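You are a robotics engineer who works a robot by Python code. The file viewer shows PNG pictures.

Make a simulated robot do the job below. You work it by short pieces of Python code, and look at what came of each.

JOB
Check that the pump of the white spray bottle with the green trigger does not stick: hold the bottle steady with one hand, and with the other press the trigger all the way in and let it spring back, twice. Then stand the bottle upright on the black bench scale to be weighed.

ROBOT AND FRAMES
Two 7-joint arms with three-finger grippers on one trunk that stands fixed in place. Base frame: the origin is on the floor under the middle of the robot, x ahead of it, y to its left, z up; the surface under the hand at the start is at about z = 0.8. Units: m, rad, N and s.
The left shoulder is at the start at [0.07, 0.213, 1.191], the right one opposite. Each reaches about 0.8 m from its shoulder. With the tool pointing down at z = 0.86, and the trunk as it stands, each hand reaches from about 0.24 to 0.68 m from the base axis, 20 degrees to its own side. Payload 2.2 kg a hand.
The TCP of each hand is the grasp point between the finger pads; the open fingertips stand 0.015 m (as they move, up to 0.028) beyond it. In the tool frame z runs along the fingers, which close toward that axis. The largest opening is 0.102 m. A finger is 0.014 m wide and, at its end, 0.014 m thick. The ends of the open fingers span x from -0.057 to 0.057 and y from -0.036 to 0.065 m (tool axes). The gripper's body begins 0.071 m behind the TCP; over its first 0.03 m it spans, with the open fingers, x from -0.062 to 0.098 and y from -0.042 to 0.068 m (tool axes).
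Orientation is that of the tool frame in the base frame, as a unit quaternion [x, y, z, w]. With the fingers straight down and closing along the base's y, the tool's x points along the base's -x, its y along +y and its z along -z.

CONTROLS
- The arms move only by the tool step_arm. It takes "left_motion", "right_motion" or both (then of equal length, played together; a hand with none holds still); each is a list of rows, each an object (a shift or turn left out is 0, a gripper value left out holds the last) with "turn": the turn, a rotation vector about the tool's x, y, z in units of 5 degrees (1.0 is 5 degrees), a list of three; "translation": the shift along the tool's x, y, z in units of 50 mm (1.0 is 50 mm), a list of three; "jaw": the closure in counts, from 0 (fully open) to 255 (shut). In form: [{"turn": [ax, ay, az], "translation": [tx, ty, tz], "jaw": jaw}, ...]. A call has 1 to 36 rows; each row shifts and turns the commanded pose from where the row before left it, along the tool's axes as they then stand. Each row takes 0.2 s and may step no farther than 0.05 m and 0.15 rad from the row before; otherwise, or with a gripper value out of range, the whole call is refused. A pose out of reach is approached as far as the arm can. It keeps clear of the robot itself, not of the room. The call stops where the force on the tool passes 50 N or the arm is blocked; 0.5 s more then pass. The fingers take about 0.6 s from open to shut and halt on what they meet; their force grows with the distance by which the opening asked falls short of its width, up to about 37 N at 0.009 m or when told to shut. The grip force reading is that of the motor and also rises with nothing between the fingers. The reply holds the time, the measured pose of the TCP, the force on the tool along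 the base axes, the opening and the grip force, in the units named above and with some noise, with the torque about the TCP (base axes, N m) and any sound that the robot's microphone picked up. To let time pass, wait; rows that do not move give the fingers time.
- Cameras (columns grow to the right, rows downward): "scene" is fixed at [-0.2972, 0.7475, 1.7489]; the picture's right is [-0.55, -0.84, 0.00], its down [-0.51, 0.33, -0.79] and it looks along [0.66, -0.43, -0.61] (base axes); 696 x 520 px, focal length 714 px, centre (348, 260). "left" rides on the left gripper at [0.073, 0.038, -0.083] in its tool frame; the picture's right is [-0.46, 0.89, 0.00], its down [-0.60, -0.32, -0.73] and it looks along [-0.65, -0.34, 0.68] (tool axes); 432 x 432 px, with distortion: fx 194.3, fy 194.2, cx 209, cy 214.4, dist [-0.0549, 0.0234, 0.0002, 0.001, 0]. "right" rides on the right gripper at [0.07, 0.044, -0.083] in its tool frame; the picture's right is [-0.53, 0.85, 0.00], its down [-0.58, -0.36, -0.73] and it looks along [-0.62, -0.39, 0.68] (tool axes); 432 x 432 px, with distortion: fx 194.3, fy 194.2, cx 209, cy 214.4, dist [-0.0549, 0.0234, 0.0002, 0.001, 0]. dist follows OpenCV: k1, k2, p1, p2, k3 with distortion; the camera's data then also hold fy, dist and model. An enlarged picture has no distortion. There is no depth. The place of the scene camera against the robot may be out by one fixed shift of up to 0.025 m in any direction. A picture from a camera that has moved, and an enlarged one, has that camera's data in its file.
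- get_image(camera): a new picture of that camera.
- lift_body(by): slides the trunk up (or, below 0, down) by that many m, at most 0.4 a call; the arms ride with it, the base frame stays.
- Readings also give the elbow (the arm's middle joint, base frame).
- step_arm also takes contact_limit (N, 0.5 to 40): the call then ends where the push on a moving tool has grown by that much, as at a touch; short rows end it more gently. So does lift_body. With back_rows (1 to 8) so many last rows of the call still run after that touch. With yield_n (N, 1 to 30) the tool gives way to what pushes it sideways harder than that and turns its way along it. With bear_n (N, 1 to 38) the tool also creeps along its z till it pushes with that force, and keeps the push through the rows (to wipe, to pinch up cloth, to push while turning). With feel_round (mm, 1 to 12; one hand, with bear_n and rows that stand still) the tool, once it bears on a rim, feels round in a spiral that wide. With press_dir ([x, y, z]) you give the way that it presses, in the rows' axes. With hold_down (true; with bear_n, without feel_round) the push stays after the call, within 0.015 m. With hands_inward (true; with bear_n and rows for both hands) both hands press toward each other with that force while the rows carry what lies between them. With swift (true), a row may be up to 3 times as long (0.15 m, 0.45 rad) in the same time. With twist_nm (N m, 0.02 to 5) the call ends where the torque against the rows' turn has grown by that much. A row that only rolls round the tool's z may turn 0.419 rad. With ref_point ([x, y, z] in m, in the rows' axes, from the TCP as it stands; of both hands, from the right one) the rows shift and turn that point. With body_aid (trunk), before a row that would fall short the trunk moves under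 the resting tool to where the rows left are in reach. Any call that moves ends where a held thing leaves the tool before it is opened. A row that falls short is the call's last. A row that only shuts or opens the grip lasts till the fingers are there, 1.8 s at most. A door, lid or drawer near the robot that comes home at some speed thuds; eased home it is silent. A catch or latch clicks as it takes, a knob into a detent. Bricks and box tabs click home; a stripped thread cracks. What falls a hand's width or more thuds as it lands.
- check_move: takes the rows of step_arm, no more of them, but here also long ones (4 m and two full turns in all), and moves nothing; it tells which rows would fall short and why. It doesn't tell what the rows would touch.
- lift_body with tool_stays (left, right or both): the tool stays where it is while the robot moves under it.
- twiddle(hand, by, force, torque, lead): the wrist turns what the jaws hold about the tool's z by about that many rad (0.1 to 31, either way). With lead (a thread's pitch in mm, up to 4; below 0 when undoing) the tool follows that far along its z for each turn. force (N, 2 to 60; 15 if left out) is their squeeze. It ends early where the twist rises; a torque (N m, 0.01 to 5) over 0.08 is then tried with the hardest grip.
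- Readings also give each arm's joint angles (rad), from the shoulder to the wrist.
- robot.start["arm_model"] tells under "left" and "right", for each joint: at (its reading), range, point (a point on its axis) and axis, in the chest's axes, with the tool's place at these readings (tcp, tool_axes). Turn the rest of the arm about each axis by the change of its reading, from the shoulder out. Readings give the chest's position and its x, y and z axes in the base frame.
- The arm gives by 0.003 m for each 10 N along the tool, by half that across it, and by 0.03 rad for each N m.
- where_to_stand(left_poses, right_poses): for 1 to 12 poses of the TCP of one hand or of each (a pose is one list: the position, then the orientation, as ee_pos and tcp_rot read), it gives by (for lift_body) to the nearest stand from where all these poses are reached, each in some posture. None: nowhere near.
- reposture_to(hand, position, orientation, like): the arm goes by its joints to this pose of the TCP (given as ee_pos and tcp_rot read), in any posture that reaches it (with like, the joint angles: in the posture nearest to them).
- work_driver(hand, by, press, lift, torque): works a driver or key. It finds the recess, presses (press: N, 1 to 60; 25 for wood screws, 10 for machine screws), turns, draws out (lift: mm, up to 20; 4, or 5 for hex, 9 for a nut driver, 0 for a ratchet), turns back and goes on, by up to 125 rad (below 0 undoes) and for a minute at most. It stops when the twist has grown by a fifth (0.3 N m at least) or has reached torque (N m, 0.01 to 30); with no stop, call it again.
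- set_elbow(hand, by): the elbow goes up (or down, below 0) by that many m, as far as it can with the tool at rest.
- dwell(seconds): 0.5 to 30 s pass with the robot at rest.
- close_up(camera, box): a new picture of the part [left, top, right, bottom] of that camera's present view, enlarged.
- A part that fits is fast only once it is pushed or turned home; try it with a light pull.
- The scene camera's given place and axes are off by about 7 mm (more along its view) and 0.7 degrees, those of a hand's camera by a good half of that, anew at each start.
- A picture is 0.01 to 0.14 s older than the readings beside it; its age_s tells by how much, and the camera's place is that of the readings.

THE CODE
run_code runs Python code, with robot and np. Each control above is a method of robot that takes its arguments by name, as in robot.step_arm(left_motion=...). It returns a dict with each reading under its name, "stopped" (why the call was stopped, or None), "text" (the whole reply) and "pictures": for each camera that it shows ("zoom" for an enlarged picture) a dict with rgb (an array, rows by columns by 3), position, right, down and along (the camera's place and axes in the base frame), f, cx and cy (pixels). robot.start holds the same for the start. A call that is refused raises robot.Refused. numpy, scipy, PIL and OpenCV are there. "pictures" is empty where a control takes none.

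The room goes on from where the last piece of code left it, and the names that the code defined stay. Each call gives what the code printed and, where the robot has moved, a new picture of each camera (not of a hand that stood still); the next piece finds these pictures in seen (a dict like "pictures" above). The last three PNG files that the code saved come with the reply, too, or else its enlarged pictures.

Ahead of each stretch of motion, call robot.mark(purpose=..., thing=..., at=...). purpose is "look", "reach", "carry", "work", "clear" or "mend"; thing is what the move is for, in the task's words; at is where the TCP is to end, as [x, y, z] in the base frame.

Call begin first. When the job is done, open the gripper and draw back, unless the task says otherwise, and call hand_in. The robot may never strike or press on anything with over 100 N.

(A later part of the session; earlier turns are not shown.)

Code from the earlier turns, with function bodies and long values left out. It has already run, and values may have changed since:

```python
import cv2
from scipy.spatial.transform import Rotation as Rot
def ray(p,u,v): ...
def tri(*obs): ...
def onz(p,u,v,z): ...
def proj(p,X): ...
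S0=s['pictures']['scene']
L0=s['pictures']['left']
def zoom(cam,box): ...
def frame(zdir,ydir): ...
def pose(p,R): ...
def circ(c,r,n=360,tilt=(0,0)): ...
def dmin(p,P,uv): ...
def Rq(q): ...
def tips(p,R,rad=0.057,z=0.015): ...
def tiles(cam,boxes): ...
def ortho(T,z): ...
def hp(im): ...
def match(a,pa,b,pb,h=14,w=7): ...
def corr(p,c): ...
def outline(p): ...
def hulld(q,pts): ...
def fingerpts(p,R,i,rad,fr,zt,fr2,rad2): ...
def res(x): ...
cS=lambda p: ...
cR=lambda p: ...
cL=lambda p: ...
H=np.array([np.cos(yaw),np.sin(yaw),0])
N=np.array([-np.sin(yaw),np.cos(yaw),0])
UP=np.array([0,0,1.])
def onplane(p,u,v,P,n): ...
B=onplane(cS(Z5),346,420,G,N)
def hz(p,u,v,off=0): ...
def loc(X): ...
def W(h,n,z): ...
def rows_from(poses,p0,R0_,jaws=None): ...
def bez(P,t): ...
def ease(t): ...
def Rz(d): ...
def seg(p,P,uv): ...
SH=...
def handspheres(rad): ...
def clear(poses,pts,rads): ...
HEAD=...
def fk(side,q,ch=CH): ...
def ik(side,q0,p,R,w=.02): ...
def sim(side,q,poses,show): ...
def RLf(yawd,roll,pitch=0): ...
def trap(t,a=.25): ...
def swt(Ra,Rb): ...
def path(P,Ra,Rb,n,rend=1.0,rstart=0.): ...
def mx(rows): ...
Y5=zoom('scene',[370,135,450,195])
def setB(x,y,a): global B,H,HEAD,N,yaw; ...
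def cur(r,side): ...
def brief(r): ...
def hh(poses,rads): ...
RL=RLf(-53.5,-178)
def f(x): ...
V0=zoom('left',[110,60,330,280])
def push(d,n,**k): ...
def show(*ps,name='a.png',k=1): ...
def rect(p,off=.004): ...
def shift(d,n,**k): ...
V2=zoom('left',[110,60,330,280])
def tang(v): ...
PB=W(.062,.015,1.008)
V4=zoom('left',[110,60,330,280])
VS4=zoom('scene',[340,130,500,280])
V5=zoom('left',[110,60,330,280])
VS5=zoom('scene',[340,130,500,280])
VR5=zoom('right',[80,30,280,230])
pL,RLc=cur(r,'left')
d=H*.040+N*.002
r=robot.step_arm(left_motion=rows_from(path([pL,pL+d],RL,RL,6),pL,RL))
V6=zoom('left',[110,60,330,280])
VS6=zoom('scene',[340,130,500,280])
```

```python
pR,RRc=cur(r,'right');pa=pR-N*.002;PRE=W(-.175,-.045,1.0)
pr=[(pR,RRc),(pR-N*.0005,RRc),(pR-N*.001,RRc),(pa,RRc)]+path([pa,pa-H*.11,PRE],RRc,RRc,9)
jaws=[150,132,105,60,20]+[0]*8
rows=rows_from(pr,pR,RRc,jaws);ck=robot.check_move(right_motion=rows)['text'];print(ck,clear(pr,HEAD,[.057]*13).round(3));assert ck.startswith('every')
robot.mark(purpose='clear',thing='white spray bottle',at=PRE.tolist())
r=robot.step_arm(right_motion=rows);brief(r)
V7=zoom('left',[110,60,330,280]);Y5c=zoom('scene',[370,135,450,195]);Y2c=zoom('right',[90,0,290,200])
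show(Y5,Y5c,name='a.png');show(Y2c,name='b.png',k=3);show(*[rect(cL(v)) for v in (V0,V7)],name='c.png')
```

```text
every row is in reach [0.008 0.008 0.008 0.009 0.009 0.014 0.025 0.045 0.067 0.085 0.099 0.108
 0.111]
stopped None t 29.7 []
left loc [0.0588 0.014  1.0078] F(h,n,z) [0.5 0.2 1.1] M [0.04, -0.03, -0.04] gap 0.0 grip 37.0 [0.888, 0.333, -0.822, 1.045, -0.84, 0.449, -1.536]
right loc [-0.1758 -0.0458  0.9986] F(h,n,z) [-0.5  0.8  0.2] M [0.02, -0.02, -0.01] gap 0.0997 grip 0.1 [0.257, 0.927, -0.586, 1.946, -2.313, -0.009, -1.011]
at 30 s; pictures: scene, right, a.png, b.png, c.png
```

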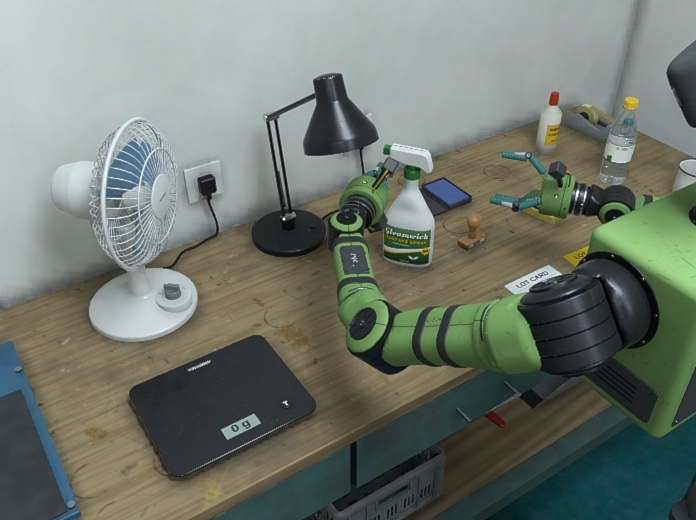

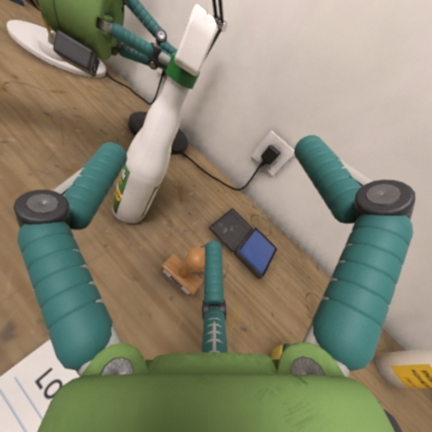

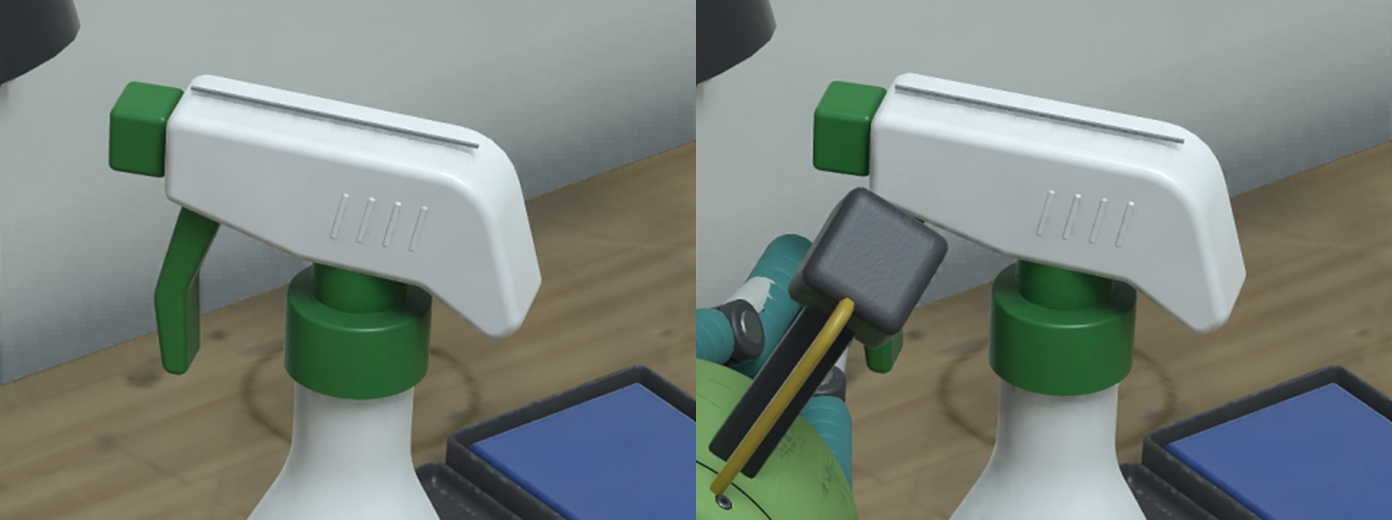

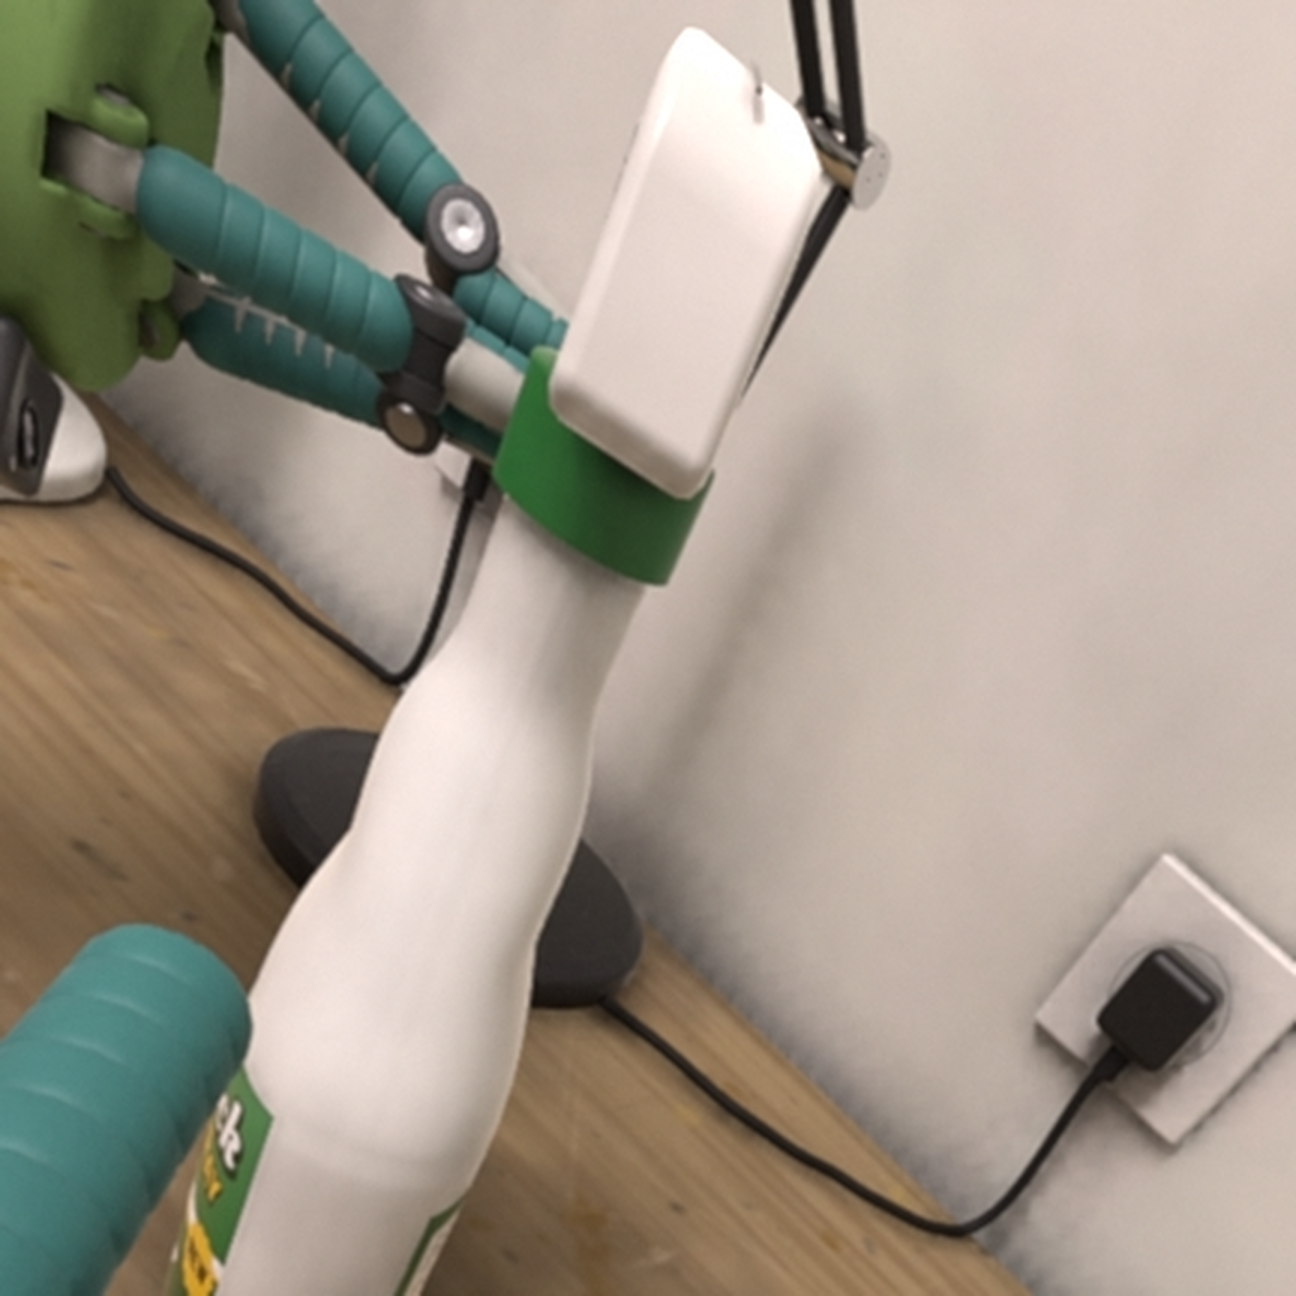

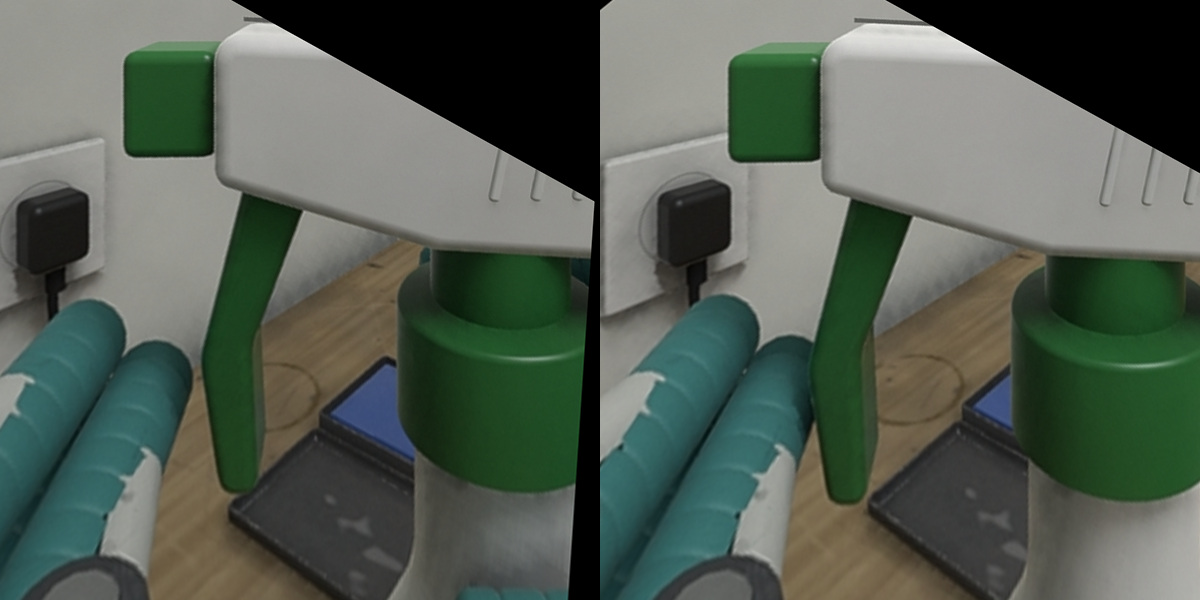

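```python
a5,a2=cS(Y5c),cR(Y2c)
x,e=tri((a5,487,141),(a2,758/3,121/3));print(loc(x),e)
x,e=tri((a5,(990+1133)/2-696,357),(a2,(493+666)/6,(474+584)/6));print('collar bottom centre',loc(x),e)
setB(x[0],x[1],np.radians(37))
RG=RLf(-18,-175);tz=RG[:,2];cdir=np.cross(UP,tz)
PG=W(0,0,.990)+cdir*.0095-tz*.015
PA=PG+cdir*.005-tz*.04
pL,RLc=cur(r,'left')
pl=path([pL,W(.066,.07,1.005),PA-tz*.03,PA],RLc,RG,12,rstart=.1,rend=.95)
jaws=np.interp(np.arange(12),[3,9],[255,77]);rads=.007+.05*(1-jaws/255)
print(mx(rows_from(pl,pL,RLc)));print(clear(pl,HEAD,rads).round(3),clear(pl,SH,rads).round(3))
S_=handspheres(.057);pR,RRc=cur(r,'right');RH=S_[:,:3]@RRc.T+pR;RHr=S_[:,3];print(hh(pl,rads).round(3))
print(clear([(PG+cdir*.005,RG)],HEAD,[.042]))
DEST=np.array([.522,.479,0]);ZS=.8177
for dy in (0,18,35,53):
    Rd=Rz(dy);RS=Rd@RG;PS=DEST+Rd@(PG-B)+UP*(ZS-.7996)
    car=path([PG,PG+[-.01,0,.06],[.47,.03,1.05],[.5,.3,1.06],PS+UP*.07,PS+UP*.01],RG,RS,18)
    full=pl+[(PG,RG)]+car+[(PS,RS),(PS-RS[:,2]*.11,RS)]
    Hl=(HEAD-PG)@RG
    dl=[np.linalg.norm((Hl@R.T+p)[:,None]-SH[None],axis=2).min() for p,R in car]
    print(dy,robot.check_move(left_motion=rows_from(full,pL,RLc))['text'],np.min(dl).round(3),clear(car,SH,[.03]*18).min().round(3))
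    sim('left',np.array(r['left_joint angles']),full,(12,18,22,26,31,32))
```

```text
[-0.0266 -0.0047  1.0645] [0.0001, 0.0001]
collar bottom centre [-0.0024 -0.0017  1.0062] [0.0005, 0.0005]
(np.float64(0.0164), np.float64(0.076))
[0.002 0.002 0.005 0.015 0.019 0.017 0.019 0.025 0.028 0.028 0.024 0.023] [0.037 0.039 0.046 0.057 0.073 0.09  0.103 0.106 0.107 0.104 0.104 0.104]
[0.166 0.169 0.168 0.16  0.149 0.133 0.113 0.094 0.077 0.066 0.065 0.065]
[0.0072]
0 every row is in reach 0.019 0.072
  12 [ 0.85  0.34 -1.25  1.54 -0.66 -0.77 -1.67] [0.298 0.288 1.005]
  18 [ 0.82  0.63 -1.24  2.04 -0.51 -0.96 -1.81] [0.267 0.371 1.022]
  22 [ 0.62  1.43 -1.11  2.29 -0.81 -0.63 -1.19] [0.121 0.509 1.143]
  26 [ 0.51  1.69 -1.12  1.74 -1.96 -0.65  0.23] [0.077 0.517 1.206]
  31 [ 0.47  1.59 -1.14  1.54 -2.09 -0.75  0.35] [0.09  0.516 1.179]
  32 [ 0.41  1.81 -1.41  1.63 -1.99 -1.11  0.3 ] [0.057 0.514 1.234]
18 every row is in reach 0.018 0.072
  12 [ 0.85  0.34 -1.25  1.54 -0.66 -0.77 -1.67] [0.298 0.288 1.005]
  18 [ 0.8   0.57 -1.23  2.04 -0.54 -1.08 -1.84] [0.27  0.355 1.012]
  22 [ 0.62  1.33 -1.12  2.37 -0.63 -0.91 -1.43] [0.137 0.501 1.12 ]
  26 [ 0.58  1.71 -1.2   1.98 -1.22 -0.68 -0.49] [0.071 0.517 1.21 ]
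  31 [ 0.54  1.64 -1.25  1.84 -1.32 -0.74 -0.4 ] [0.082 0.517 1.19 ]
  32 [ 0.45  1.88 -1.5   2.06 -1.44 -1.06 -0.3 ] [0.044 0.511 1.25 ]
35 every row is in reach 0.017 0.072
  12 [ 0.85  0.34 -1.25  1.54 -0.66 -0.77 -1.67] [0.298 0.288 1.005]
  18 [ 0.79  0.51 -1.22  2.02 -0.57 -1.19 -1.87] [0.273 0.339 1.003]
  22 [ 0.6   1.19 -1.09  2.4  -0.56 -1.18 -1.6 ] [0.158 0.485 1.088]
  26 [ 0.53  1.64 -1.13  2.13 -0.74 -0.93 -0.98] [0.084 0.517 1.193]
  31 [ 0.5   1.56 -1.17  2.01 -0.79 -0.99 -0.92] [0.094 0.516 1.172]
  32 [ 0.38  1.76 -1.38  2.33 -0.97 -1.31 -0.82] [0.065 0.516 1.221]
53 every row is in reach 0.017 0.073
  12 [ 0.85  0.34 -1.25  1.54 -0.66 -0.77 -1.67] [0.298 0.288 1.005]
  18 [ 0.77  0.45 -1.21  2.   -0.61 -1.29 -1.89] [0.275 0.32  0.995]
  22 [ 0.59  1.01 -1.06  2.39 -0.58 -1.44 -1.75] [0.182 0.457 1.049]
  26 [ 0.49  1.46 -1.    2.2  -0.5  -1.28 -1.31] [0.111 0.511 1.148]
  31 [ 0.46  1.37 -1.02  2.06 -0.54 -1.35 -1.27] [0.122 0.505 1.122]
  32 [ 0.32  1.41 -1.12  2.41 -0.69 -1.7  -1.29] [0.105 0.508 1.126]
at 30 s; pictures: scene
```

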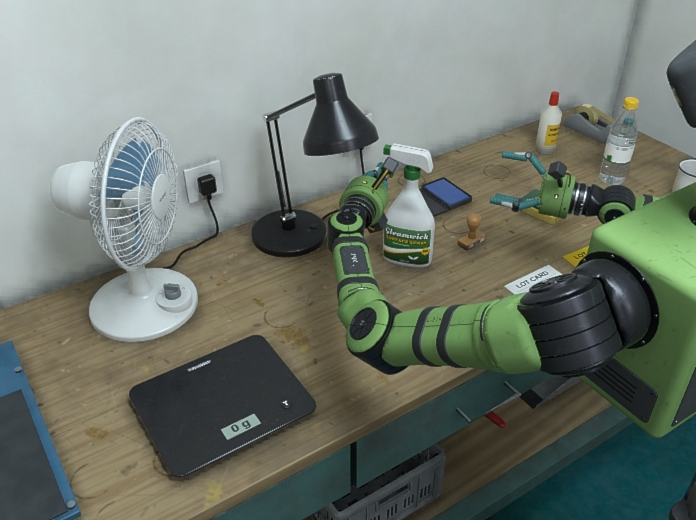

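```python
robot.mark(purpose='reach',thing='white spray bottle',at=PA.tolist())
r=robot.step_arm(left_motion=rows_from(pl,pL,RLc,jaws));brief(r)
pL,RLc=cur(r,'left');print((pL-PA),np.degrees(Rot.from_matrix(RLc@RG.T).as_rotvec()))
V8=zoom('left',[70,0,350,280]);VS8=zoom('scene',[360,130,470,240]);VR8=zoom('right',[40,0,260,220])
def overlay(p,k=2):
    im=cv2.resize(p['rgb'],None,fx=k,fy=k,interpolation=cv2.INTER_CUBIC)
    for P in (circ(W(0,0,1.006),.0162,60),circ(W(0,0,1.024),.0162,60),circ(W(0,0,.985),.0135,60),tips(*cur(r,'left'),.007+r['left_finger_gap']/2,.025)):
        for u,v in proj(p,P):cv2.circle(im,(int(u*k),int(v*k)),2,(255,0,0),-1)
    return dict(rgb=im)
show(overlay(cL(V8)),overlay(cR(VR8)));show(overlay(cS(VS8)),name='b.png')
```

```text
stopped None t 32.3 []
left loc [-0.0178  0.054   0.9904] F(h,n,z) [-0.1 -0.6  0.5] M [0.03, 0.0, 0.01] gap 0.0697 grip 0.0 [0.892, 0.469, -1.379, 1.731, -0.648, -0.897, -1.609]
right loc [-0.1738 -0.0429  0.9985] F(h,n,z) [-0.5 -0.1  0.4] M [-0.01, -0.01, -0.01] gap 0.0997 grip 0.0 [0.257, 0.927, -0.586, 1.946, -2.313, -0.007, -1.011]
[0.0011 0.0016 0.0004] [ 0.0455 -0.2783 -0.0954]
at 32 s; pictures: scene, left, a.png, b.png
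```

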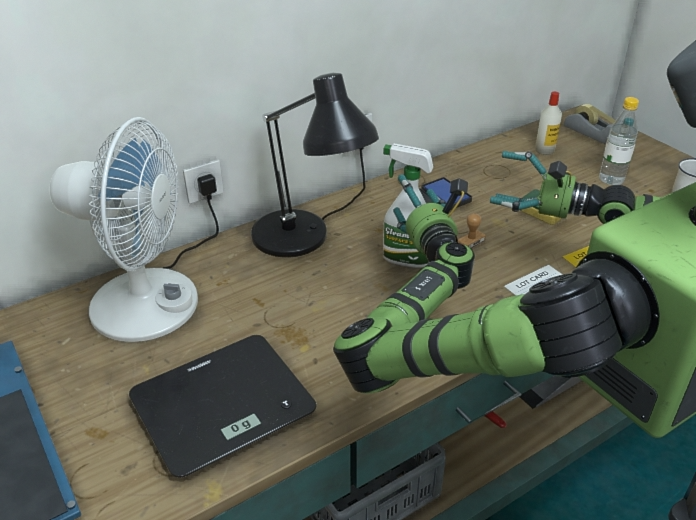

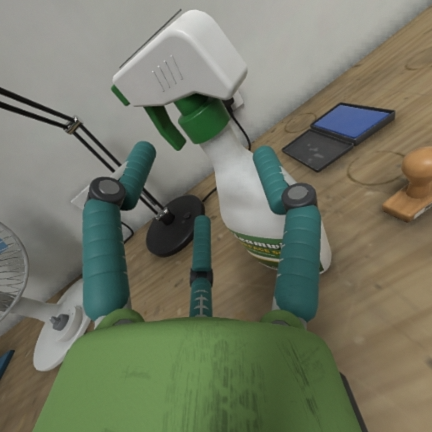

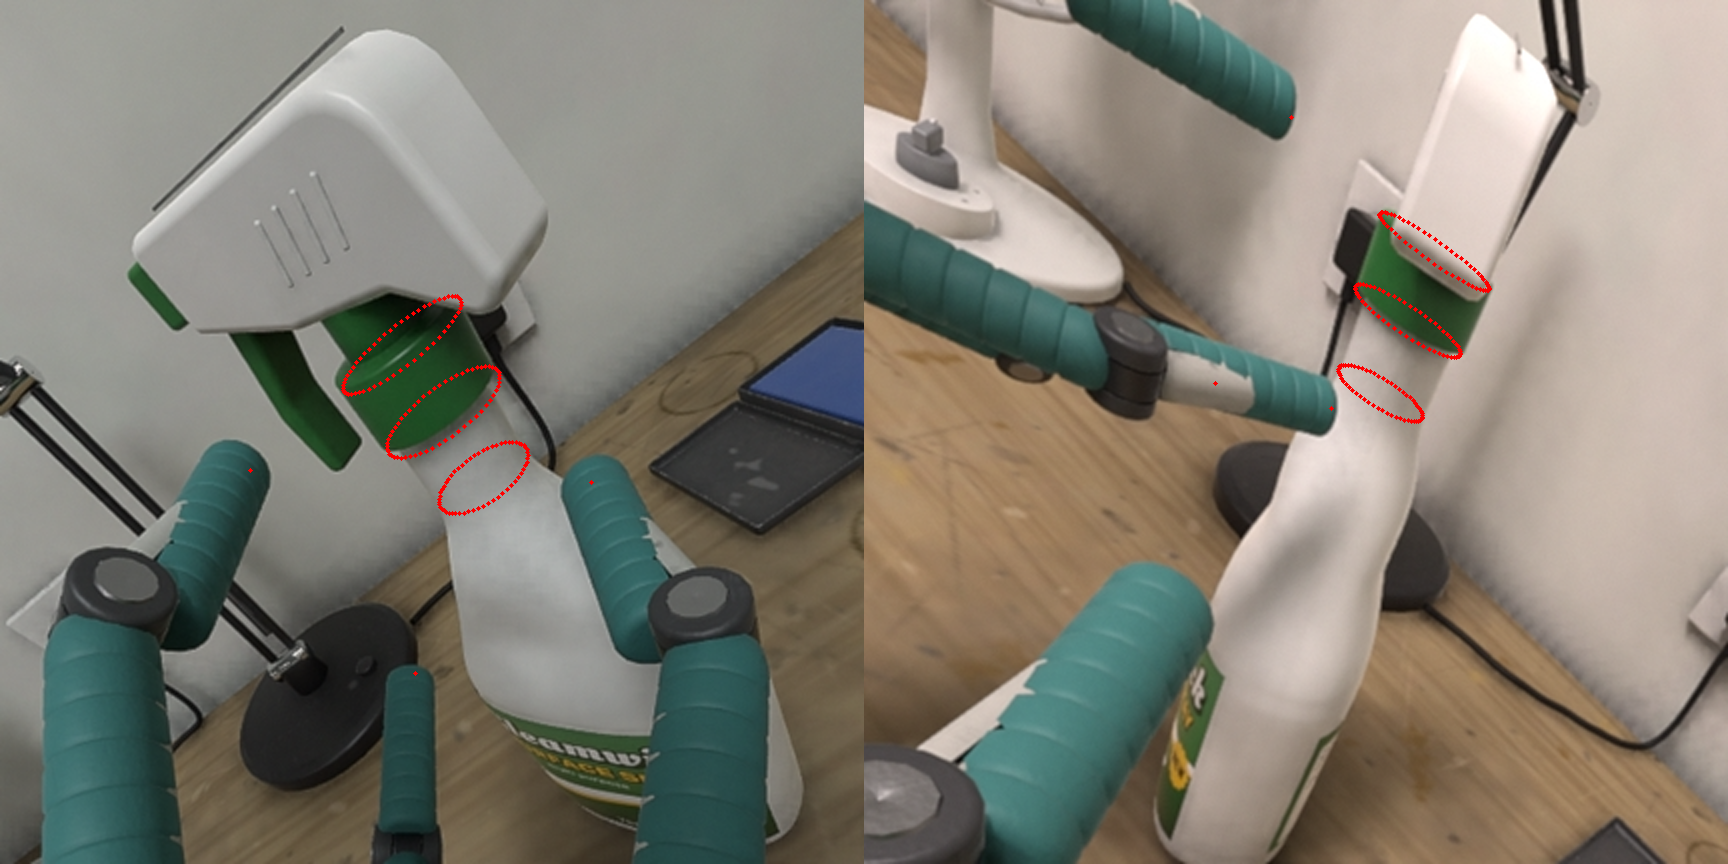

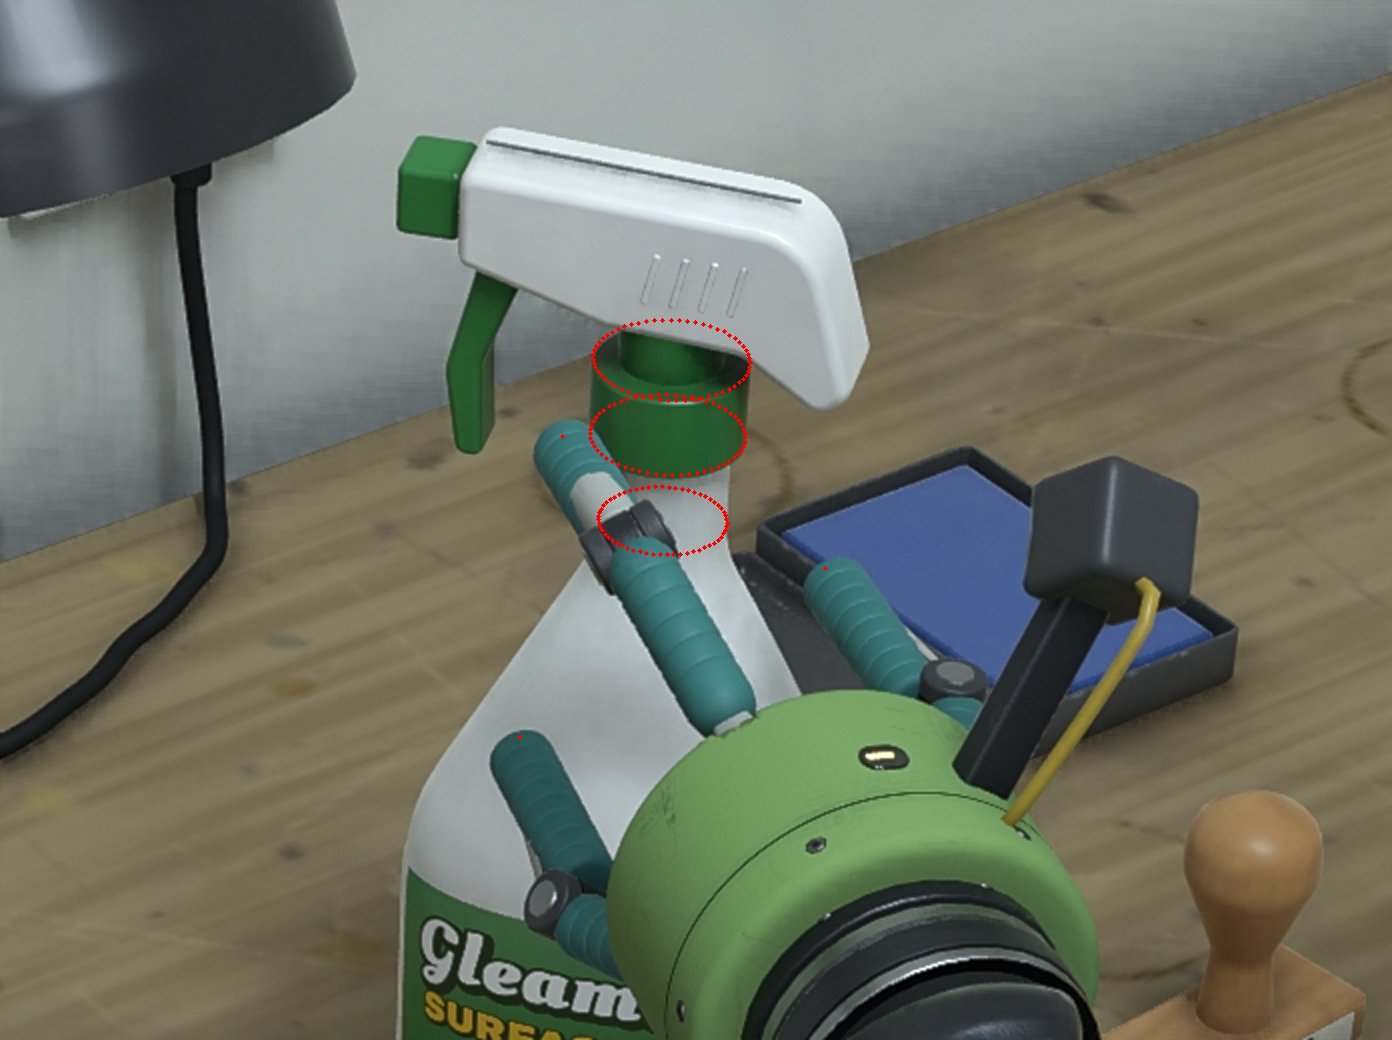

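```python
pin=PG+cdir*.005
pl=path([pL,pin],RLc,RG,6)+[(PG+cdir*.002,RG),(PG,RG),(PG,RG),(PG,RG),(PG,RG),(PG,RG)]
jaws=[77]*6+[100,120,133,146,170,255]
robot.mark(purpose='reach',thing='white spray bottle',at=PG.tolist())
r=robot.step_arm(left_motion=rows_from(pl,pL,RLc,jaws));brief(r)
pL,RLc=cur(r,'left');print((pL-PG),np.degrees(Rot.from_matrix(RLc@RG.T).as_rotvec()))
V9=zoom('left',[70,0,350,280]);VS9=zoom('scene',[360,130,470,240]);VR9=zoom('right',[40,0,260,220])
show(overlay(cL(V9)),overlay(cR(VR9)));show(overlay(cS(VS9)),name='b.png')
```

```text
stopped None t 35.6 []
left loc [-0.0012  0.0197  0.9902] F(h,n,z) [ 2.   1.5 -0.4] M [0.17, -0.18, 0.03] gap 0.0469 grip 35.4 [0.937, 0.365, -1.365, 1.546, -0.63, -0.824, -1.593]
right loc [-0.1738 -0.0427  0.9986] F(h,n,z) [0.  0.  0.2] M [-0.05, 0.0, 0.02] gap 0.0997 grip 0.1 [0.257, 0.927, -0.586, 1.946, -2.313, -0.009, -1.011]
[-0.0015  0.0014  0.0002] [ 0.2814  0.1762 -0.0733]
at 36 s; pictures: scene, left, a.png, b.png
```

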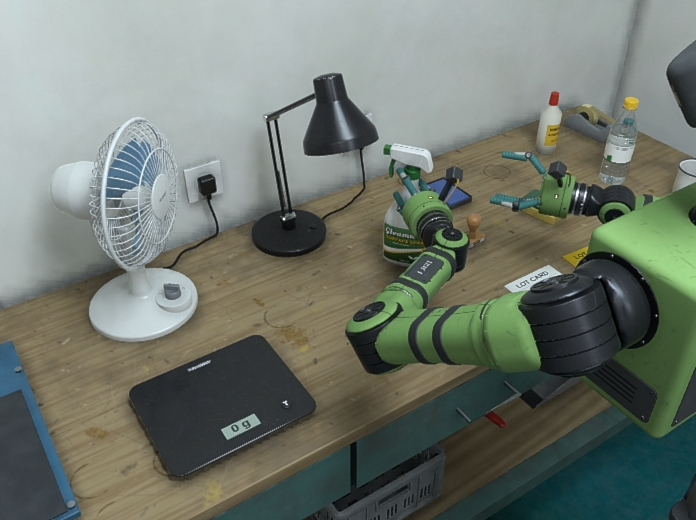

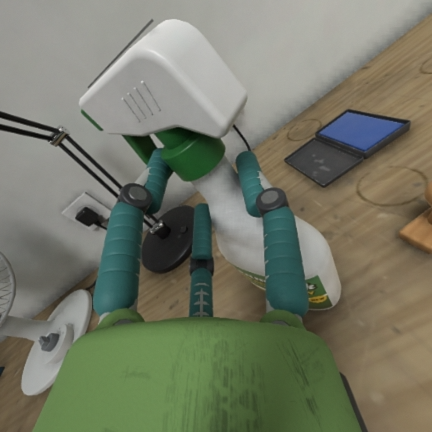

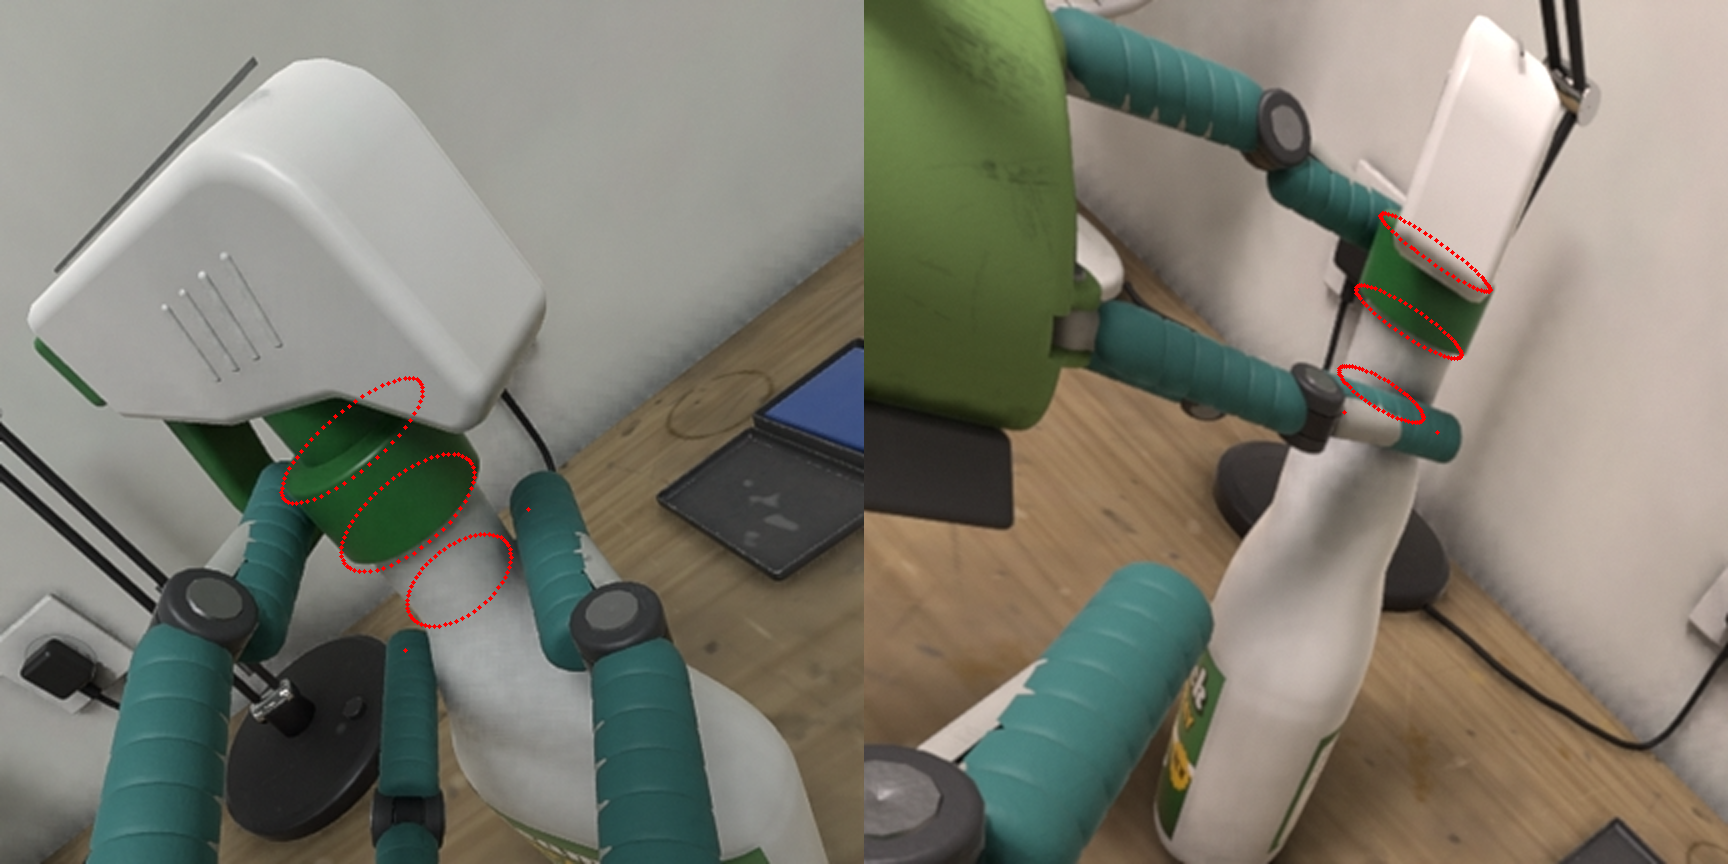

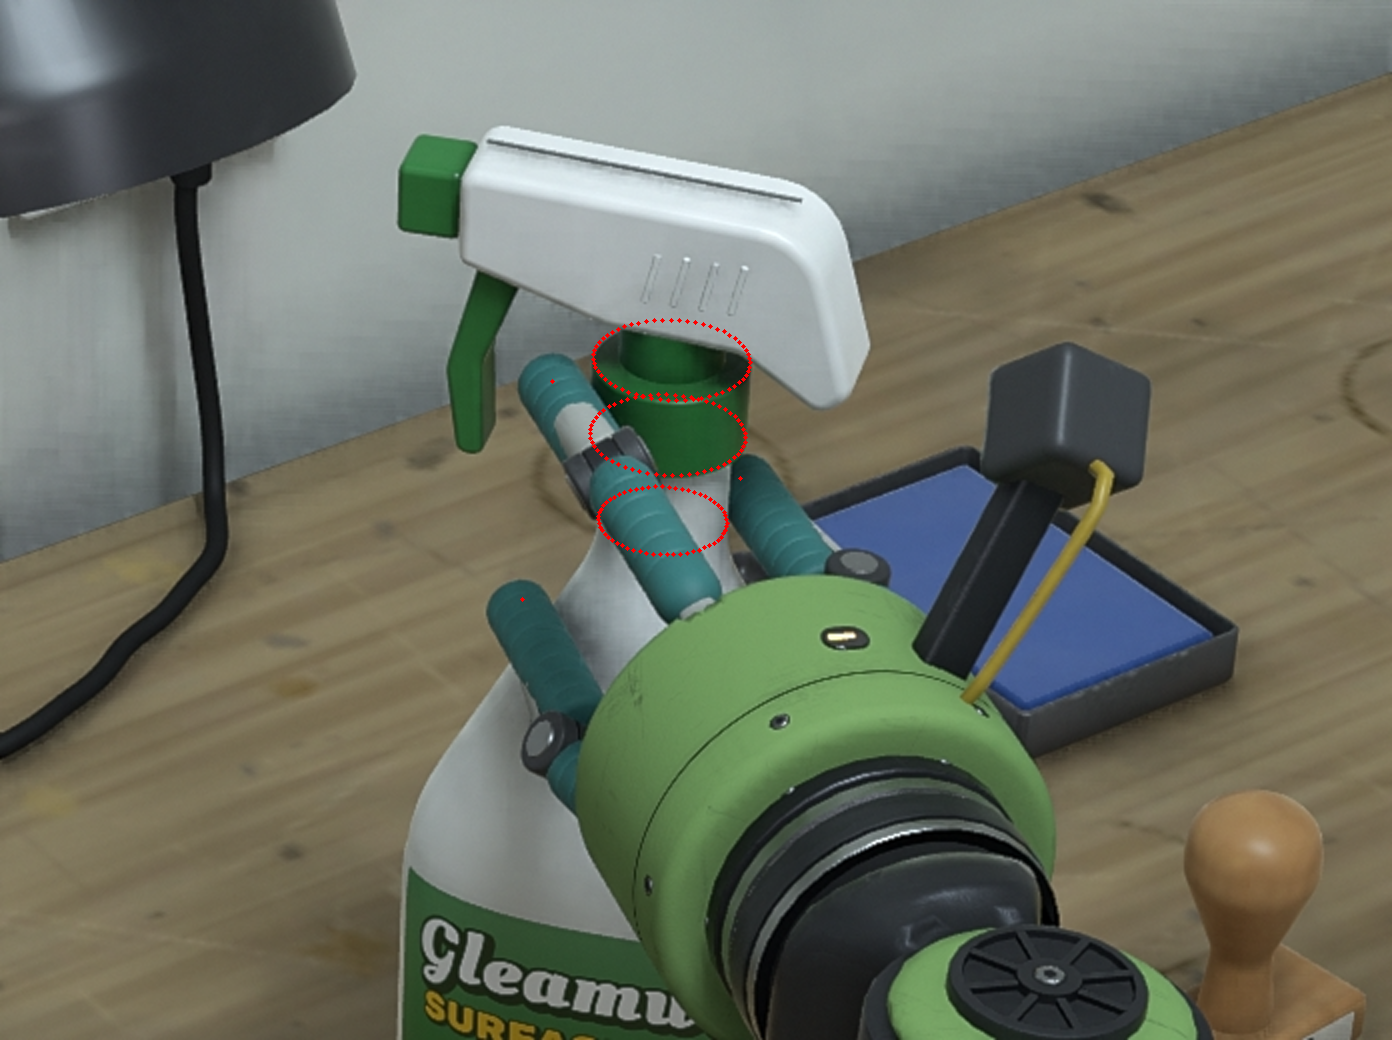

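```python
Pgr,Rgr=pL.copy(),RLc.copy();Lg=seen['left']
P1=pL+[-.010,0,.024]
pl=path([pL,pL+UP*.018,P1],RLc,RLc,5)
robot.mark(purpose='carry',thing='white spray bottle',at=[.503,.489,1.008])
r=robot.step_arm(left_motion=rows_from(pl,pL,RLc));brief(r)
pL,RLc=cur(r,'left');print(pL-Pgr,np.degrees(Rot.from_matrix(RLc@Rgr.T).as_rotvec()))
V10=zoom('left',[70,0,350,280]);VR10=zoom('right',[40,0,260,220])
show(V9,V10,k=2);show(VR9,VR10,k=2,name='b.png')
```

```text
stopped None t 37.8 []
left loc [-0.0083  0.0248  1.0131] F(h,n,z) [ 0.  -0.6 -6.9] M [0.12, 0.13, 0.03] gap 0.0469 grip 35.9 [0.963, 0.393, -1.358, 1.648, -0.553, -0.88, -1.658]
right loc [-0.1738 -0.0442  0.9983] F(h,n,z) [ 0.7 -0.6 -0.2] M [-0.02, -0.01, -0.01] gap 0.0997 grip 0.0 [0.253, 0.927, -0.583, 1.95, -2.313, -0.007, -1.012]
[-0.0087 -0.0002  0.0229] [-0.3114  0.1239  0.1746]
at 38 s; pictures: scene, left, a.png, b.png
```

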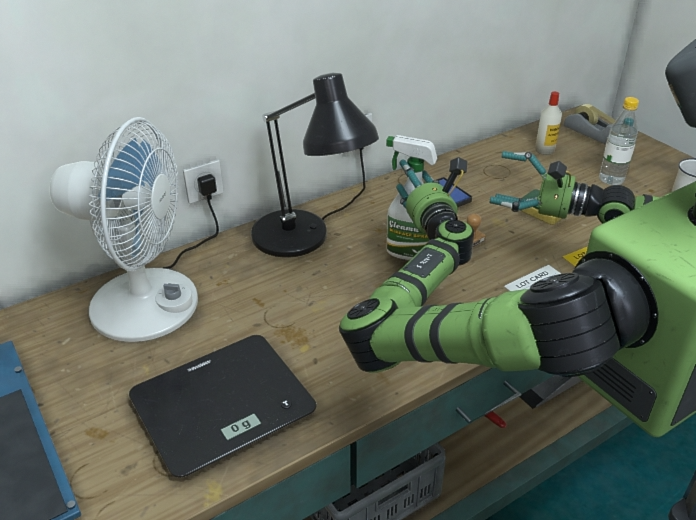

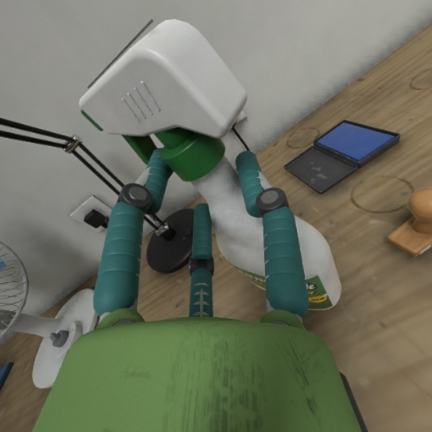

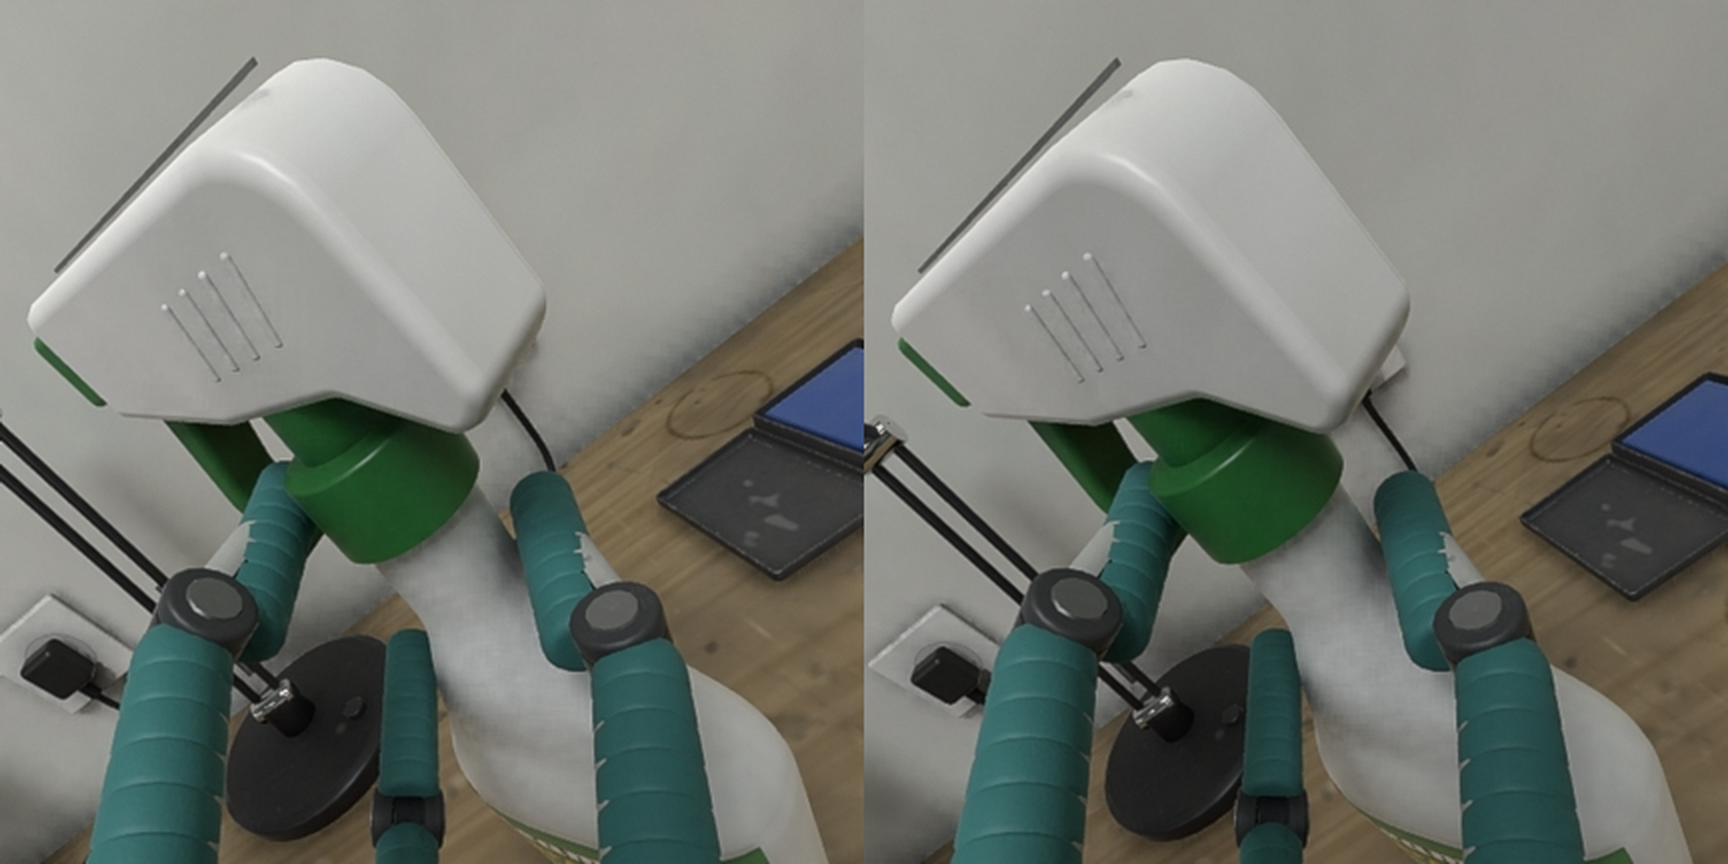

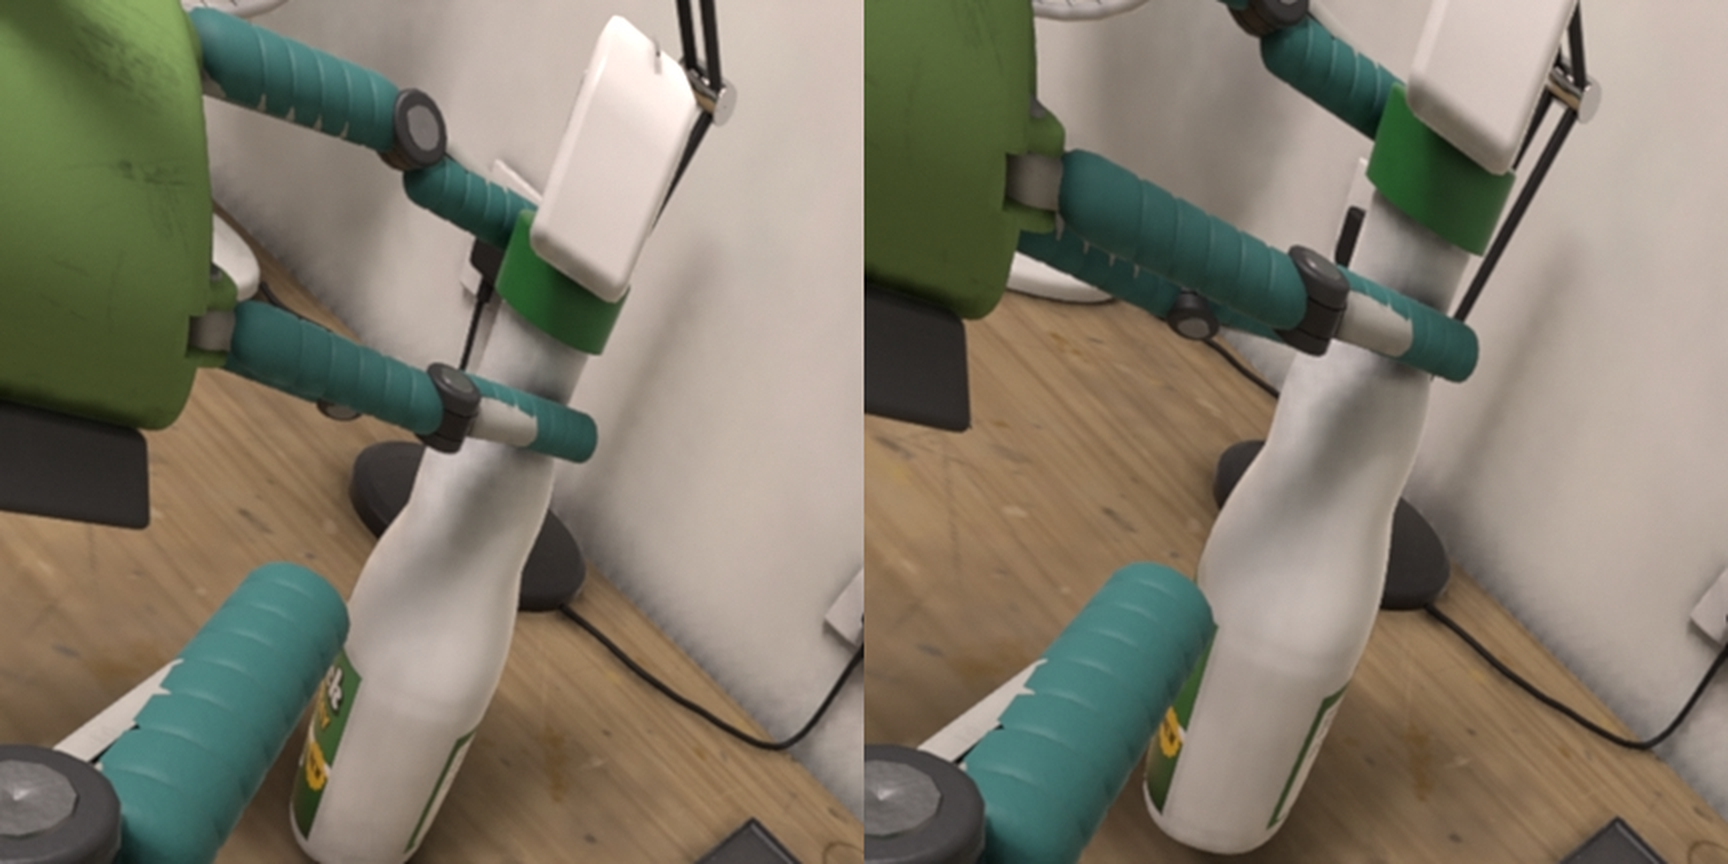

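```python
Rd=Rz(22);RS=Rd@Rgr;DEST=np.array([.518,.479,0]);PS=DEST+Rd@(Pgr-B)+UP*(ZS-.7996)
car=path([pL,[.50,-.01,1.025],[.45,.12,1.03],[.49,.36,1.05],PS+UP*.045,PS+UP*.012],RLc,RS,24,rstart=.2,rend=.85)
Hl=(HEAD-Pgr)@Rgr
dl=np.array([np.linalg.norm((Hl@R.T+p)[:,None]-SH[None],axis=2).min() for p,R in car])
dr=np.array([(np.linalg.norm((Hl@R.T+p)[:,None]-RH[None],axis=2)-RHr).min() for p,R in car])
rows=rows_from(car,pL,RLc);print(mx(rows),dl.min(),dr.min(),hh(car,[.03]*24).min(),clear(car,SH,[.03]*24).min());print(np.array([p for p,R in car])[10:20])
ck=robot.check_move(left_motion=rows_from(car+[(PS,RS),(PS-RS[:,2]*.13,RS)],pL,RLc))['text'];print(ck)
assert ck.startswith('every') and dl.min()>.045 and dr.min()>.025 and hh(car,[.03]*24).min()>.02
robot.mark(purpose='carry',thing='white spray bottle',at=PS.tolist())
r=robot.step_arm(left_motion=rows);brief(r)
pL,RLc=cur(r,'left');print(pL-PS,np.degrees(Rot.from_matrix(RLc@RS.T).as_rotvec()))
V11=zoom('left',[70,0,350,280]);VS11=zoom('scene',[60,230,360,490])
show(V9,V11,k=1.5);show(VS11,k=1.6,name='b.png')
```

```text
(np.float64(0.0429), np.float64(0.033)) 0.050267033177616334 0.07391409551953998 0.057497816495178024 0.09495289626754125
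[[0.4878 0.1968 1.0358]
 [0.4857 0.2396 1.0383]
 [0.4856 0.2823 1.0404]
 [0.487  0.3238 1.0419]
 [0.4893 0.3628 1.0427]
 [0.492  0.3982 1.0426]
 [0.4948 0.4289 1.0413]
 [0.4972 0.454  1.0387]
 [0.4989 0.4714 1.0348]
 [0.4999 0.4812 1.0306]]
every row is in reach
stopped None t 43.2 []
left loc [0.1823 0.5089 1.0215] F(h,n,z) [-0.4 -0.3 -8.4] M [0.08, 0.11, 0.0] gap 0.0469 grip 35.0 [0.62, 1.681, -1.3, 1.93, -1.154, -0.75, -0.55]
right loc [-0.1724 -0.0413  0.9978] F(h,n,z) [-0.4 -0.2  0.5] M [-0.02, 0.01, -0.02] gap 0.0997 grip 0.0 [0.253, 0.927, -0.581, 1.95, -2.313, -0.005, -1.012]
[0.0007 0.0002 0.0132] [ 0.1447  0.074  -0.3433]
at 43 s; pictures: scene, left, a.png, b.png
```

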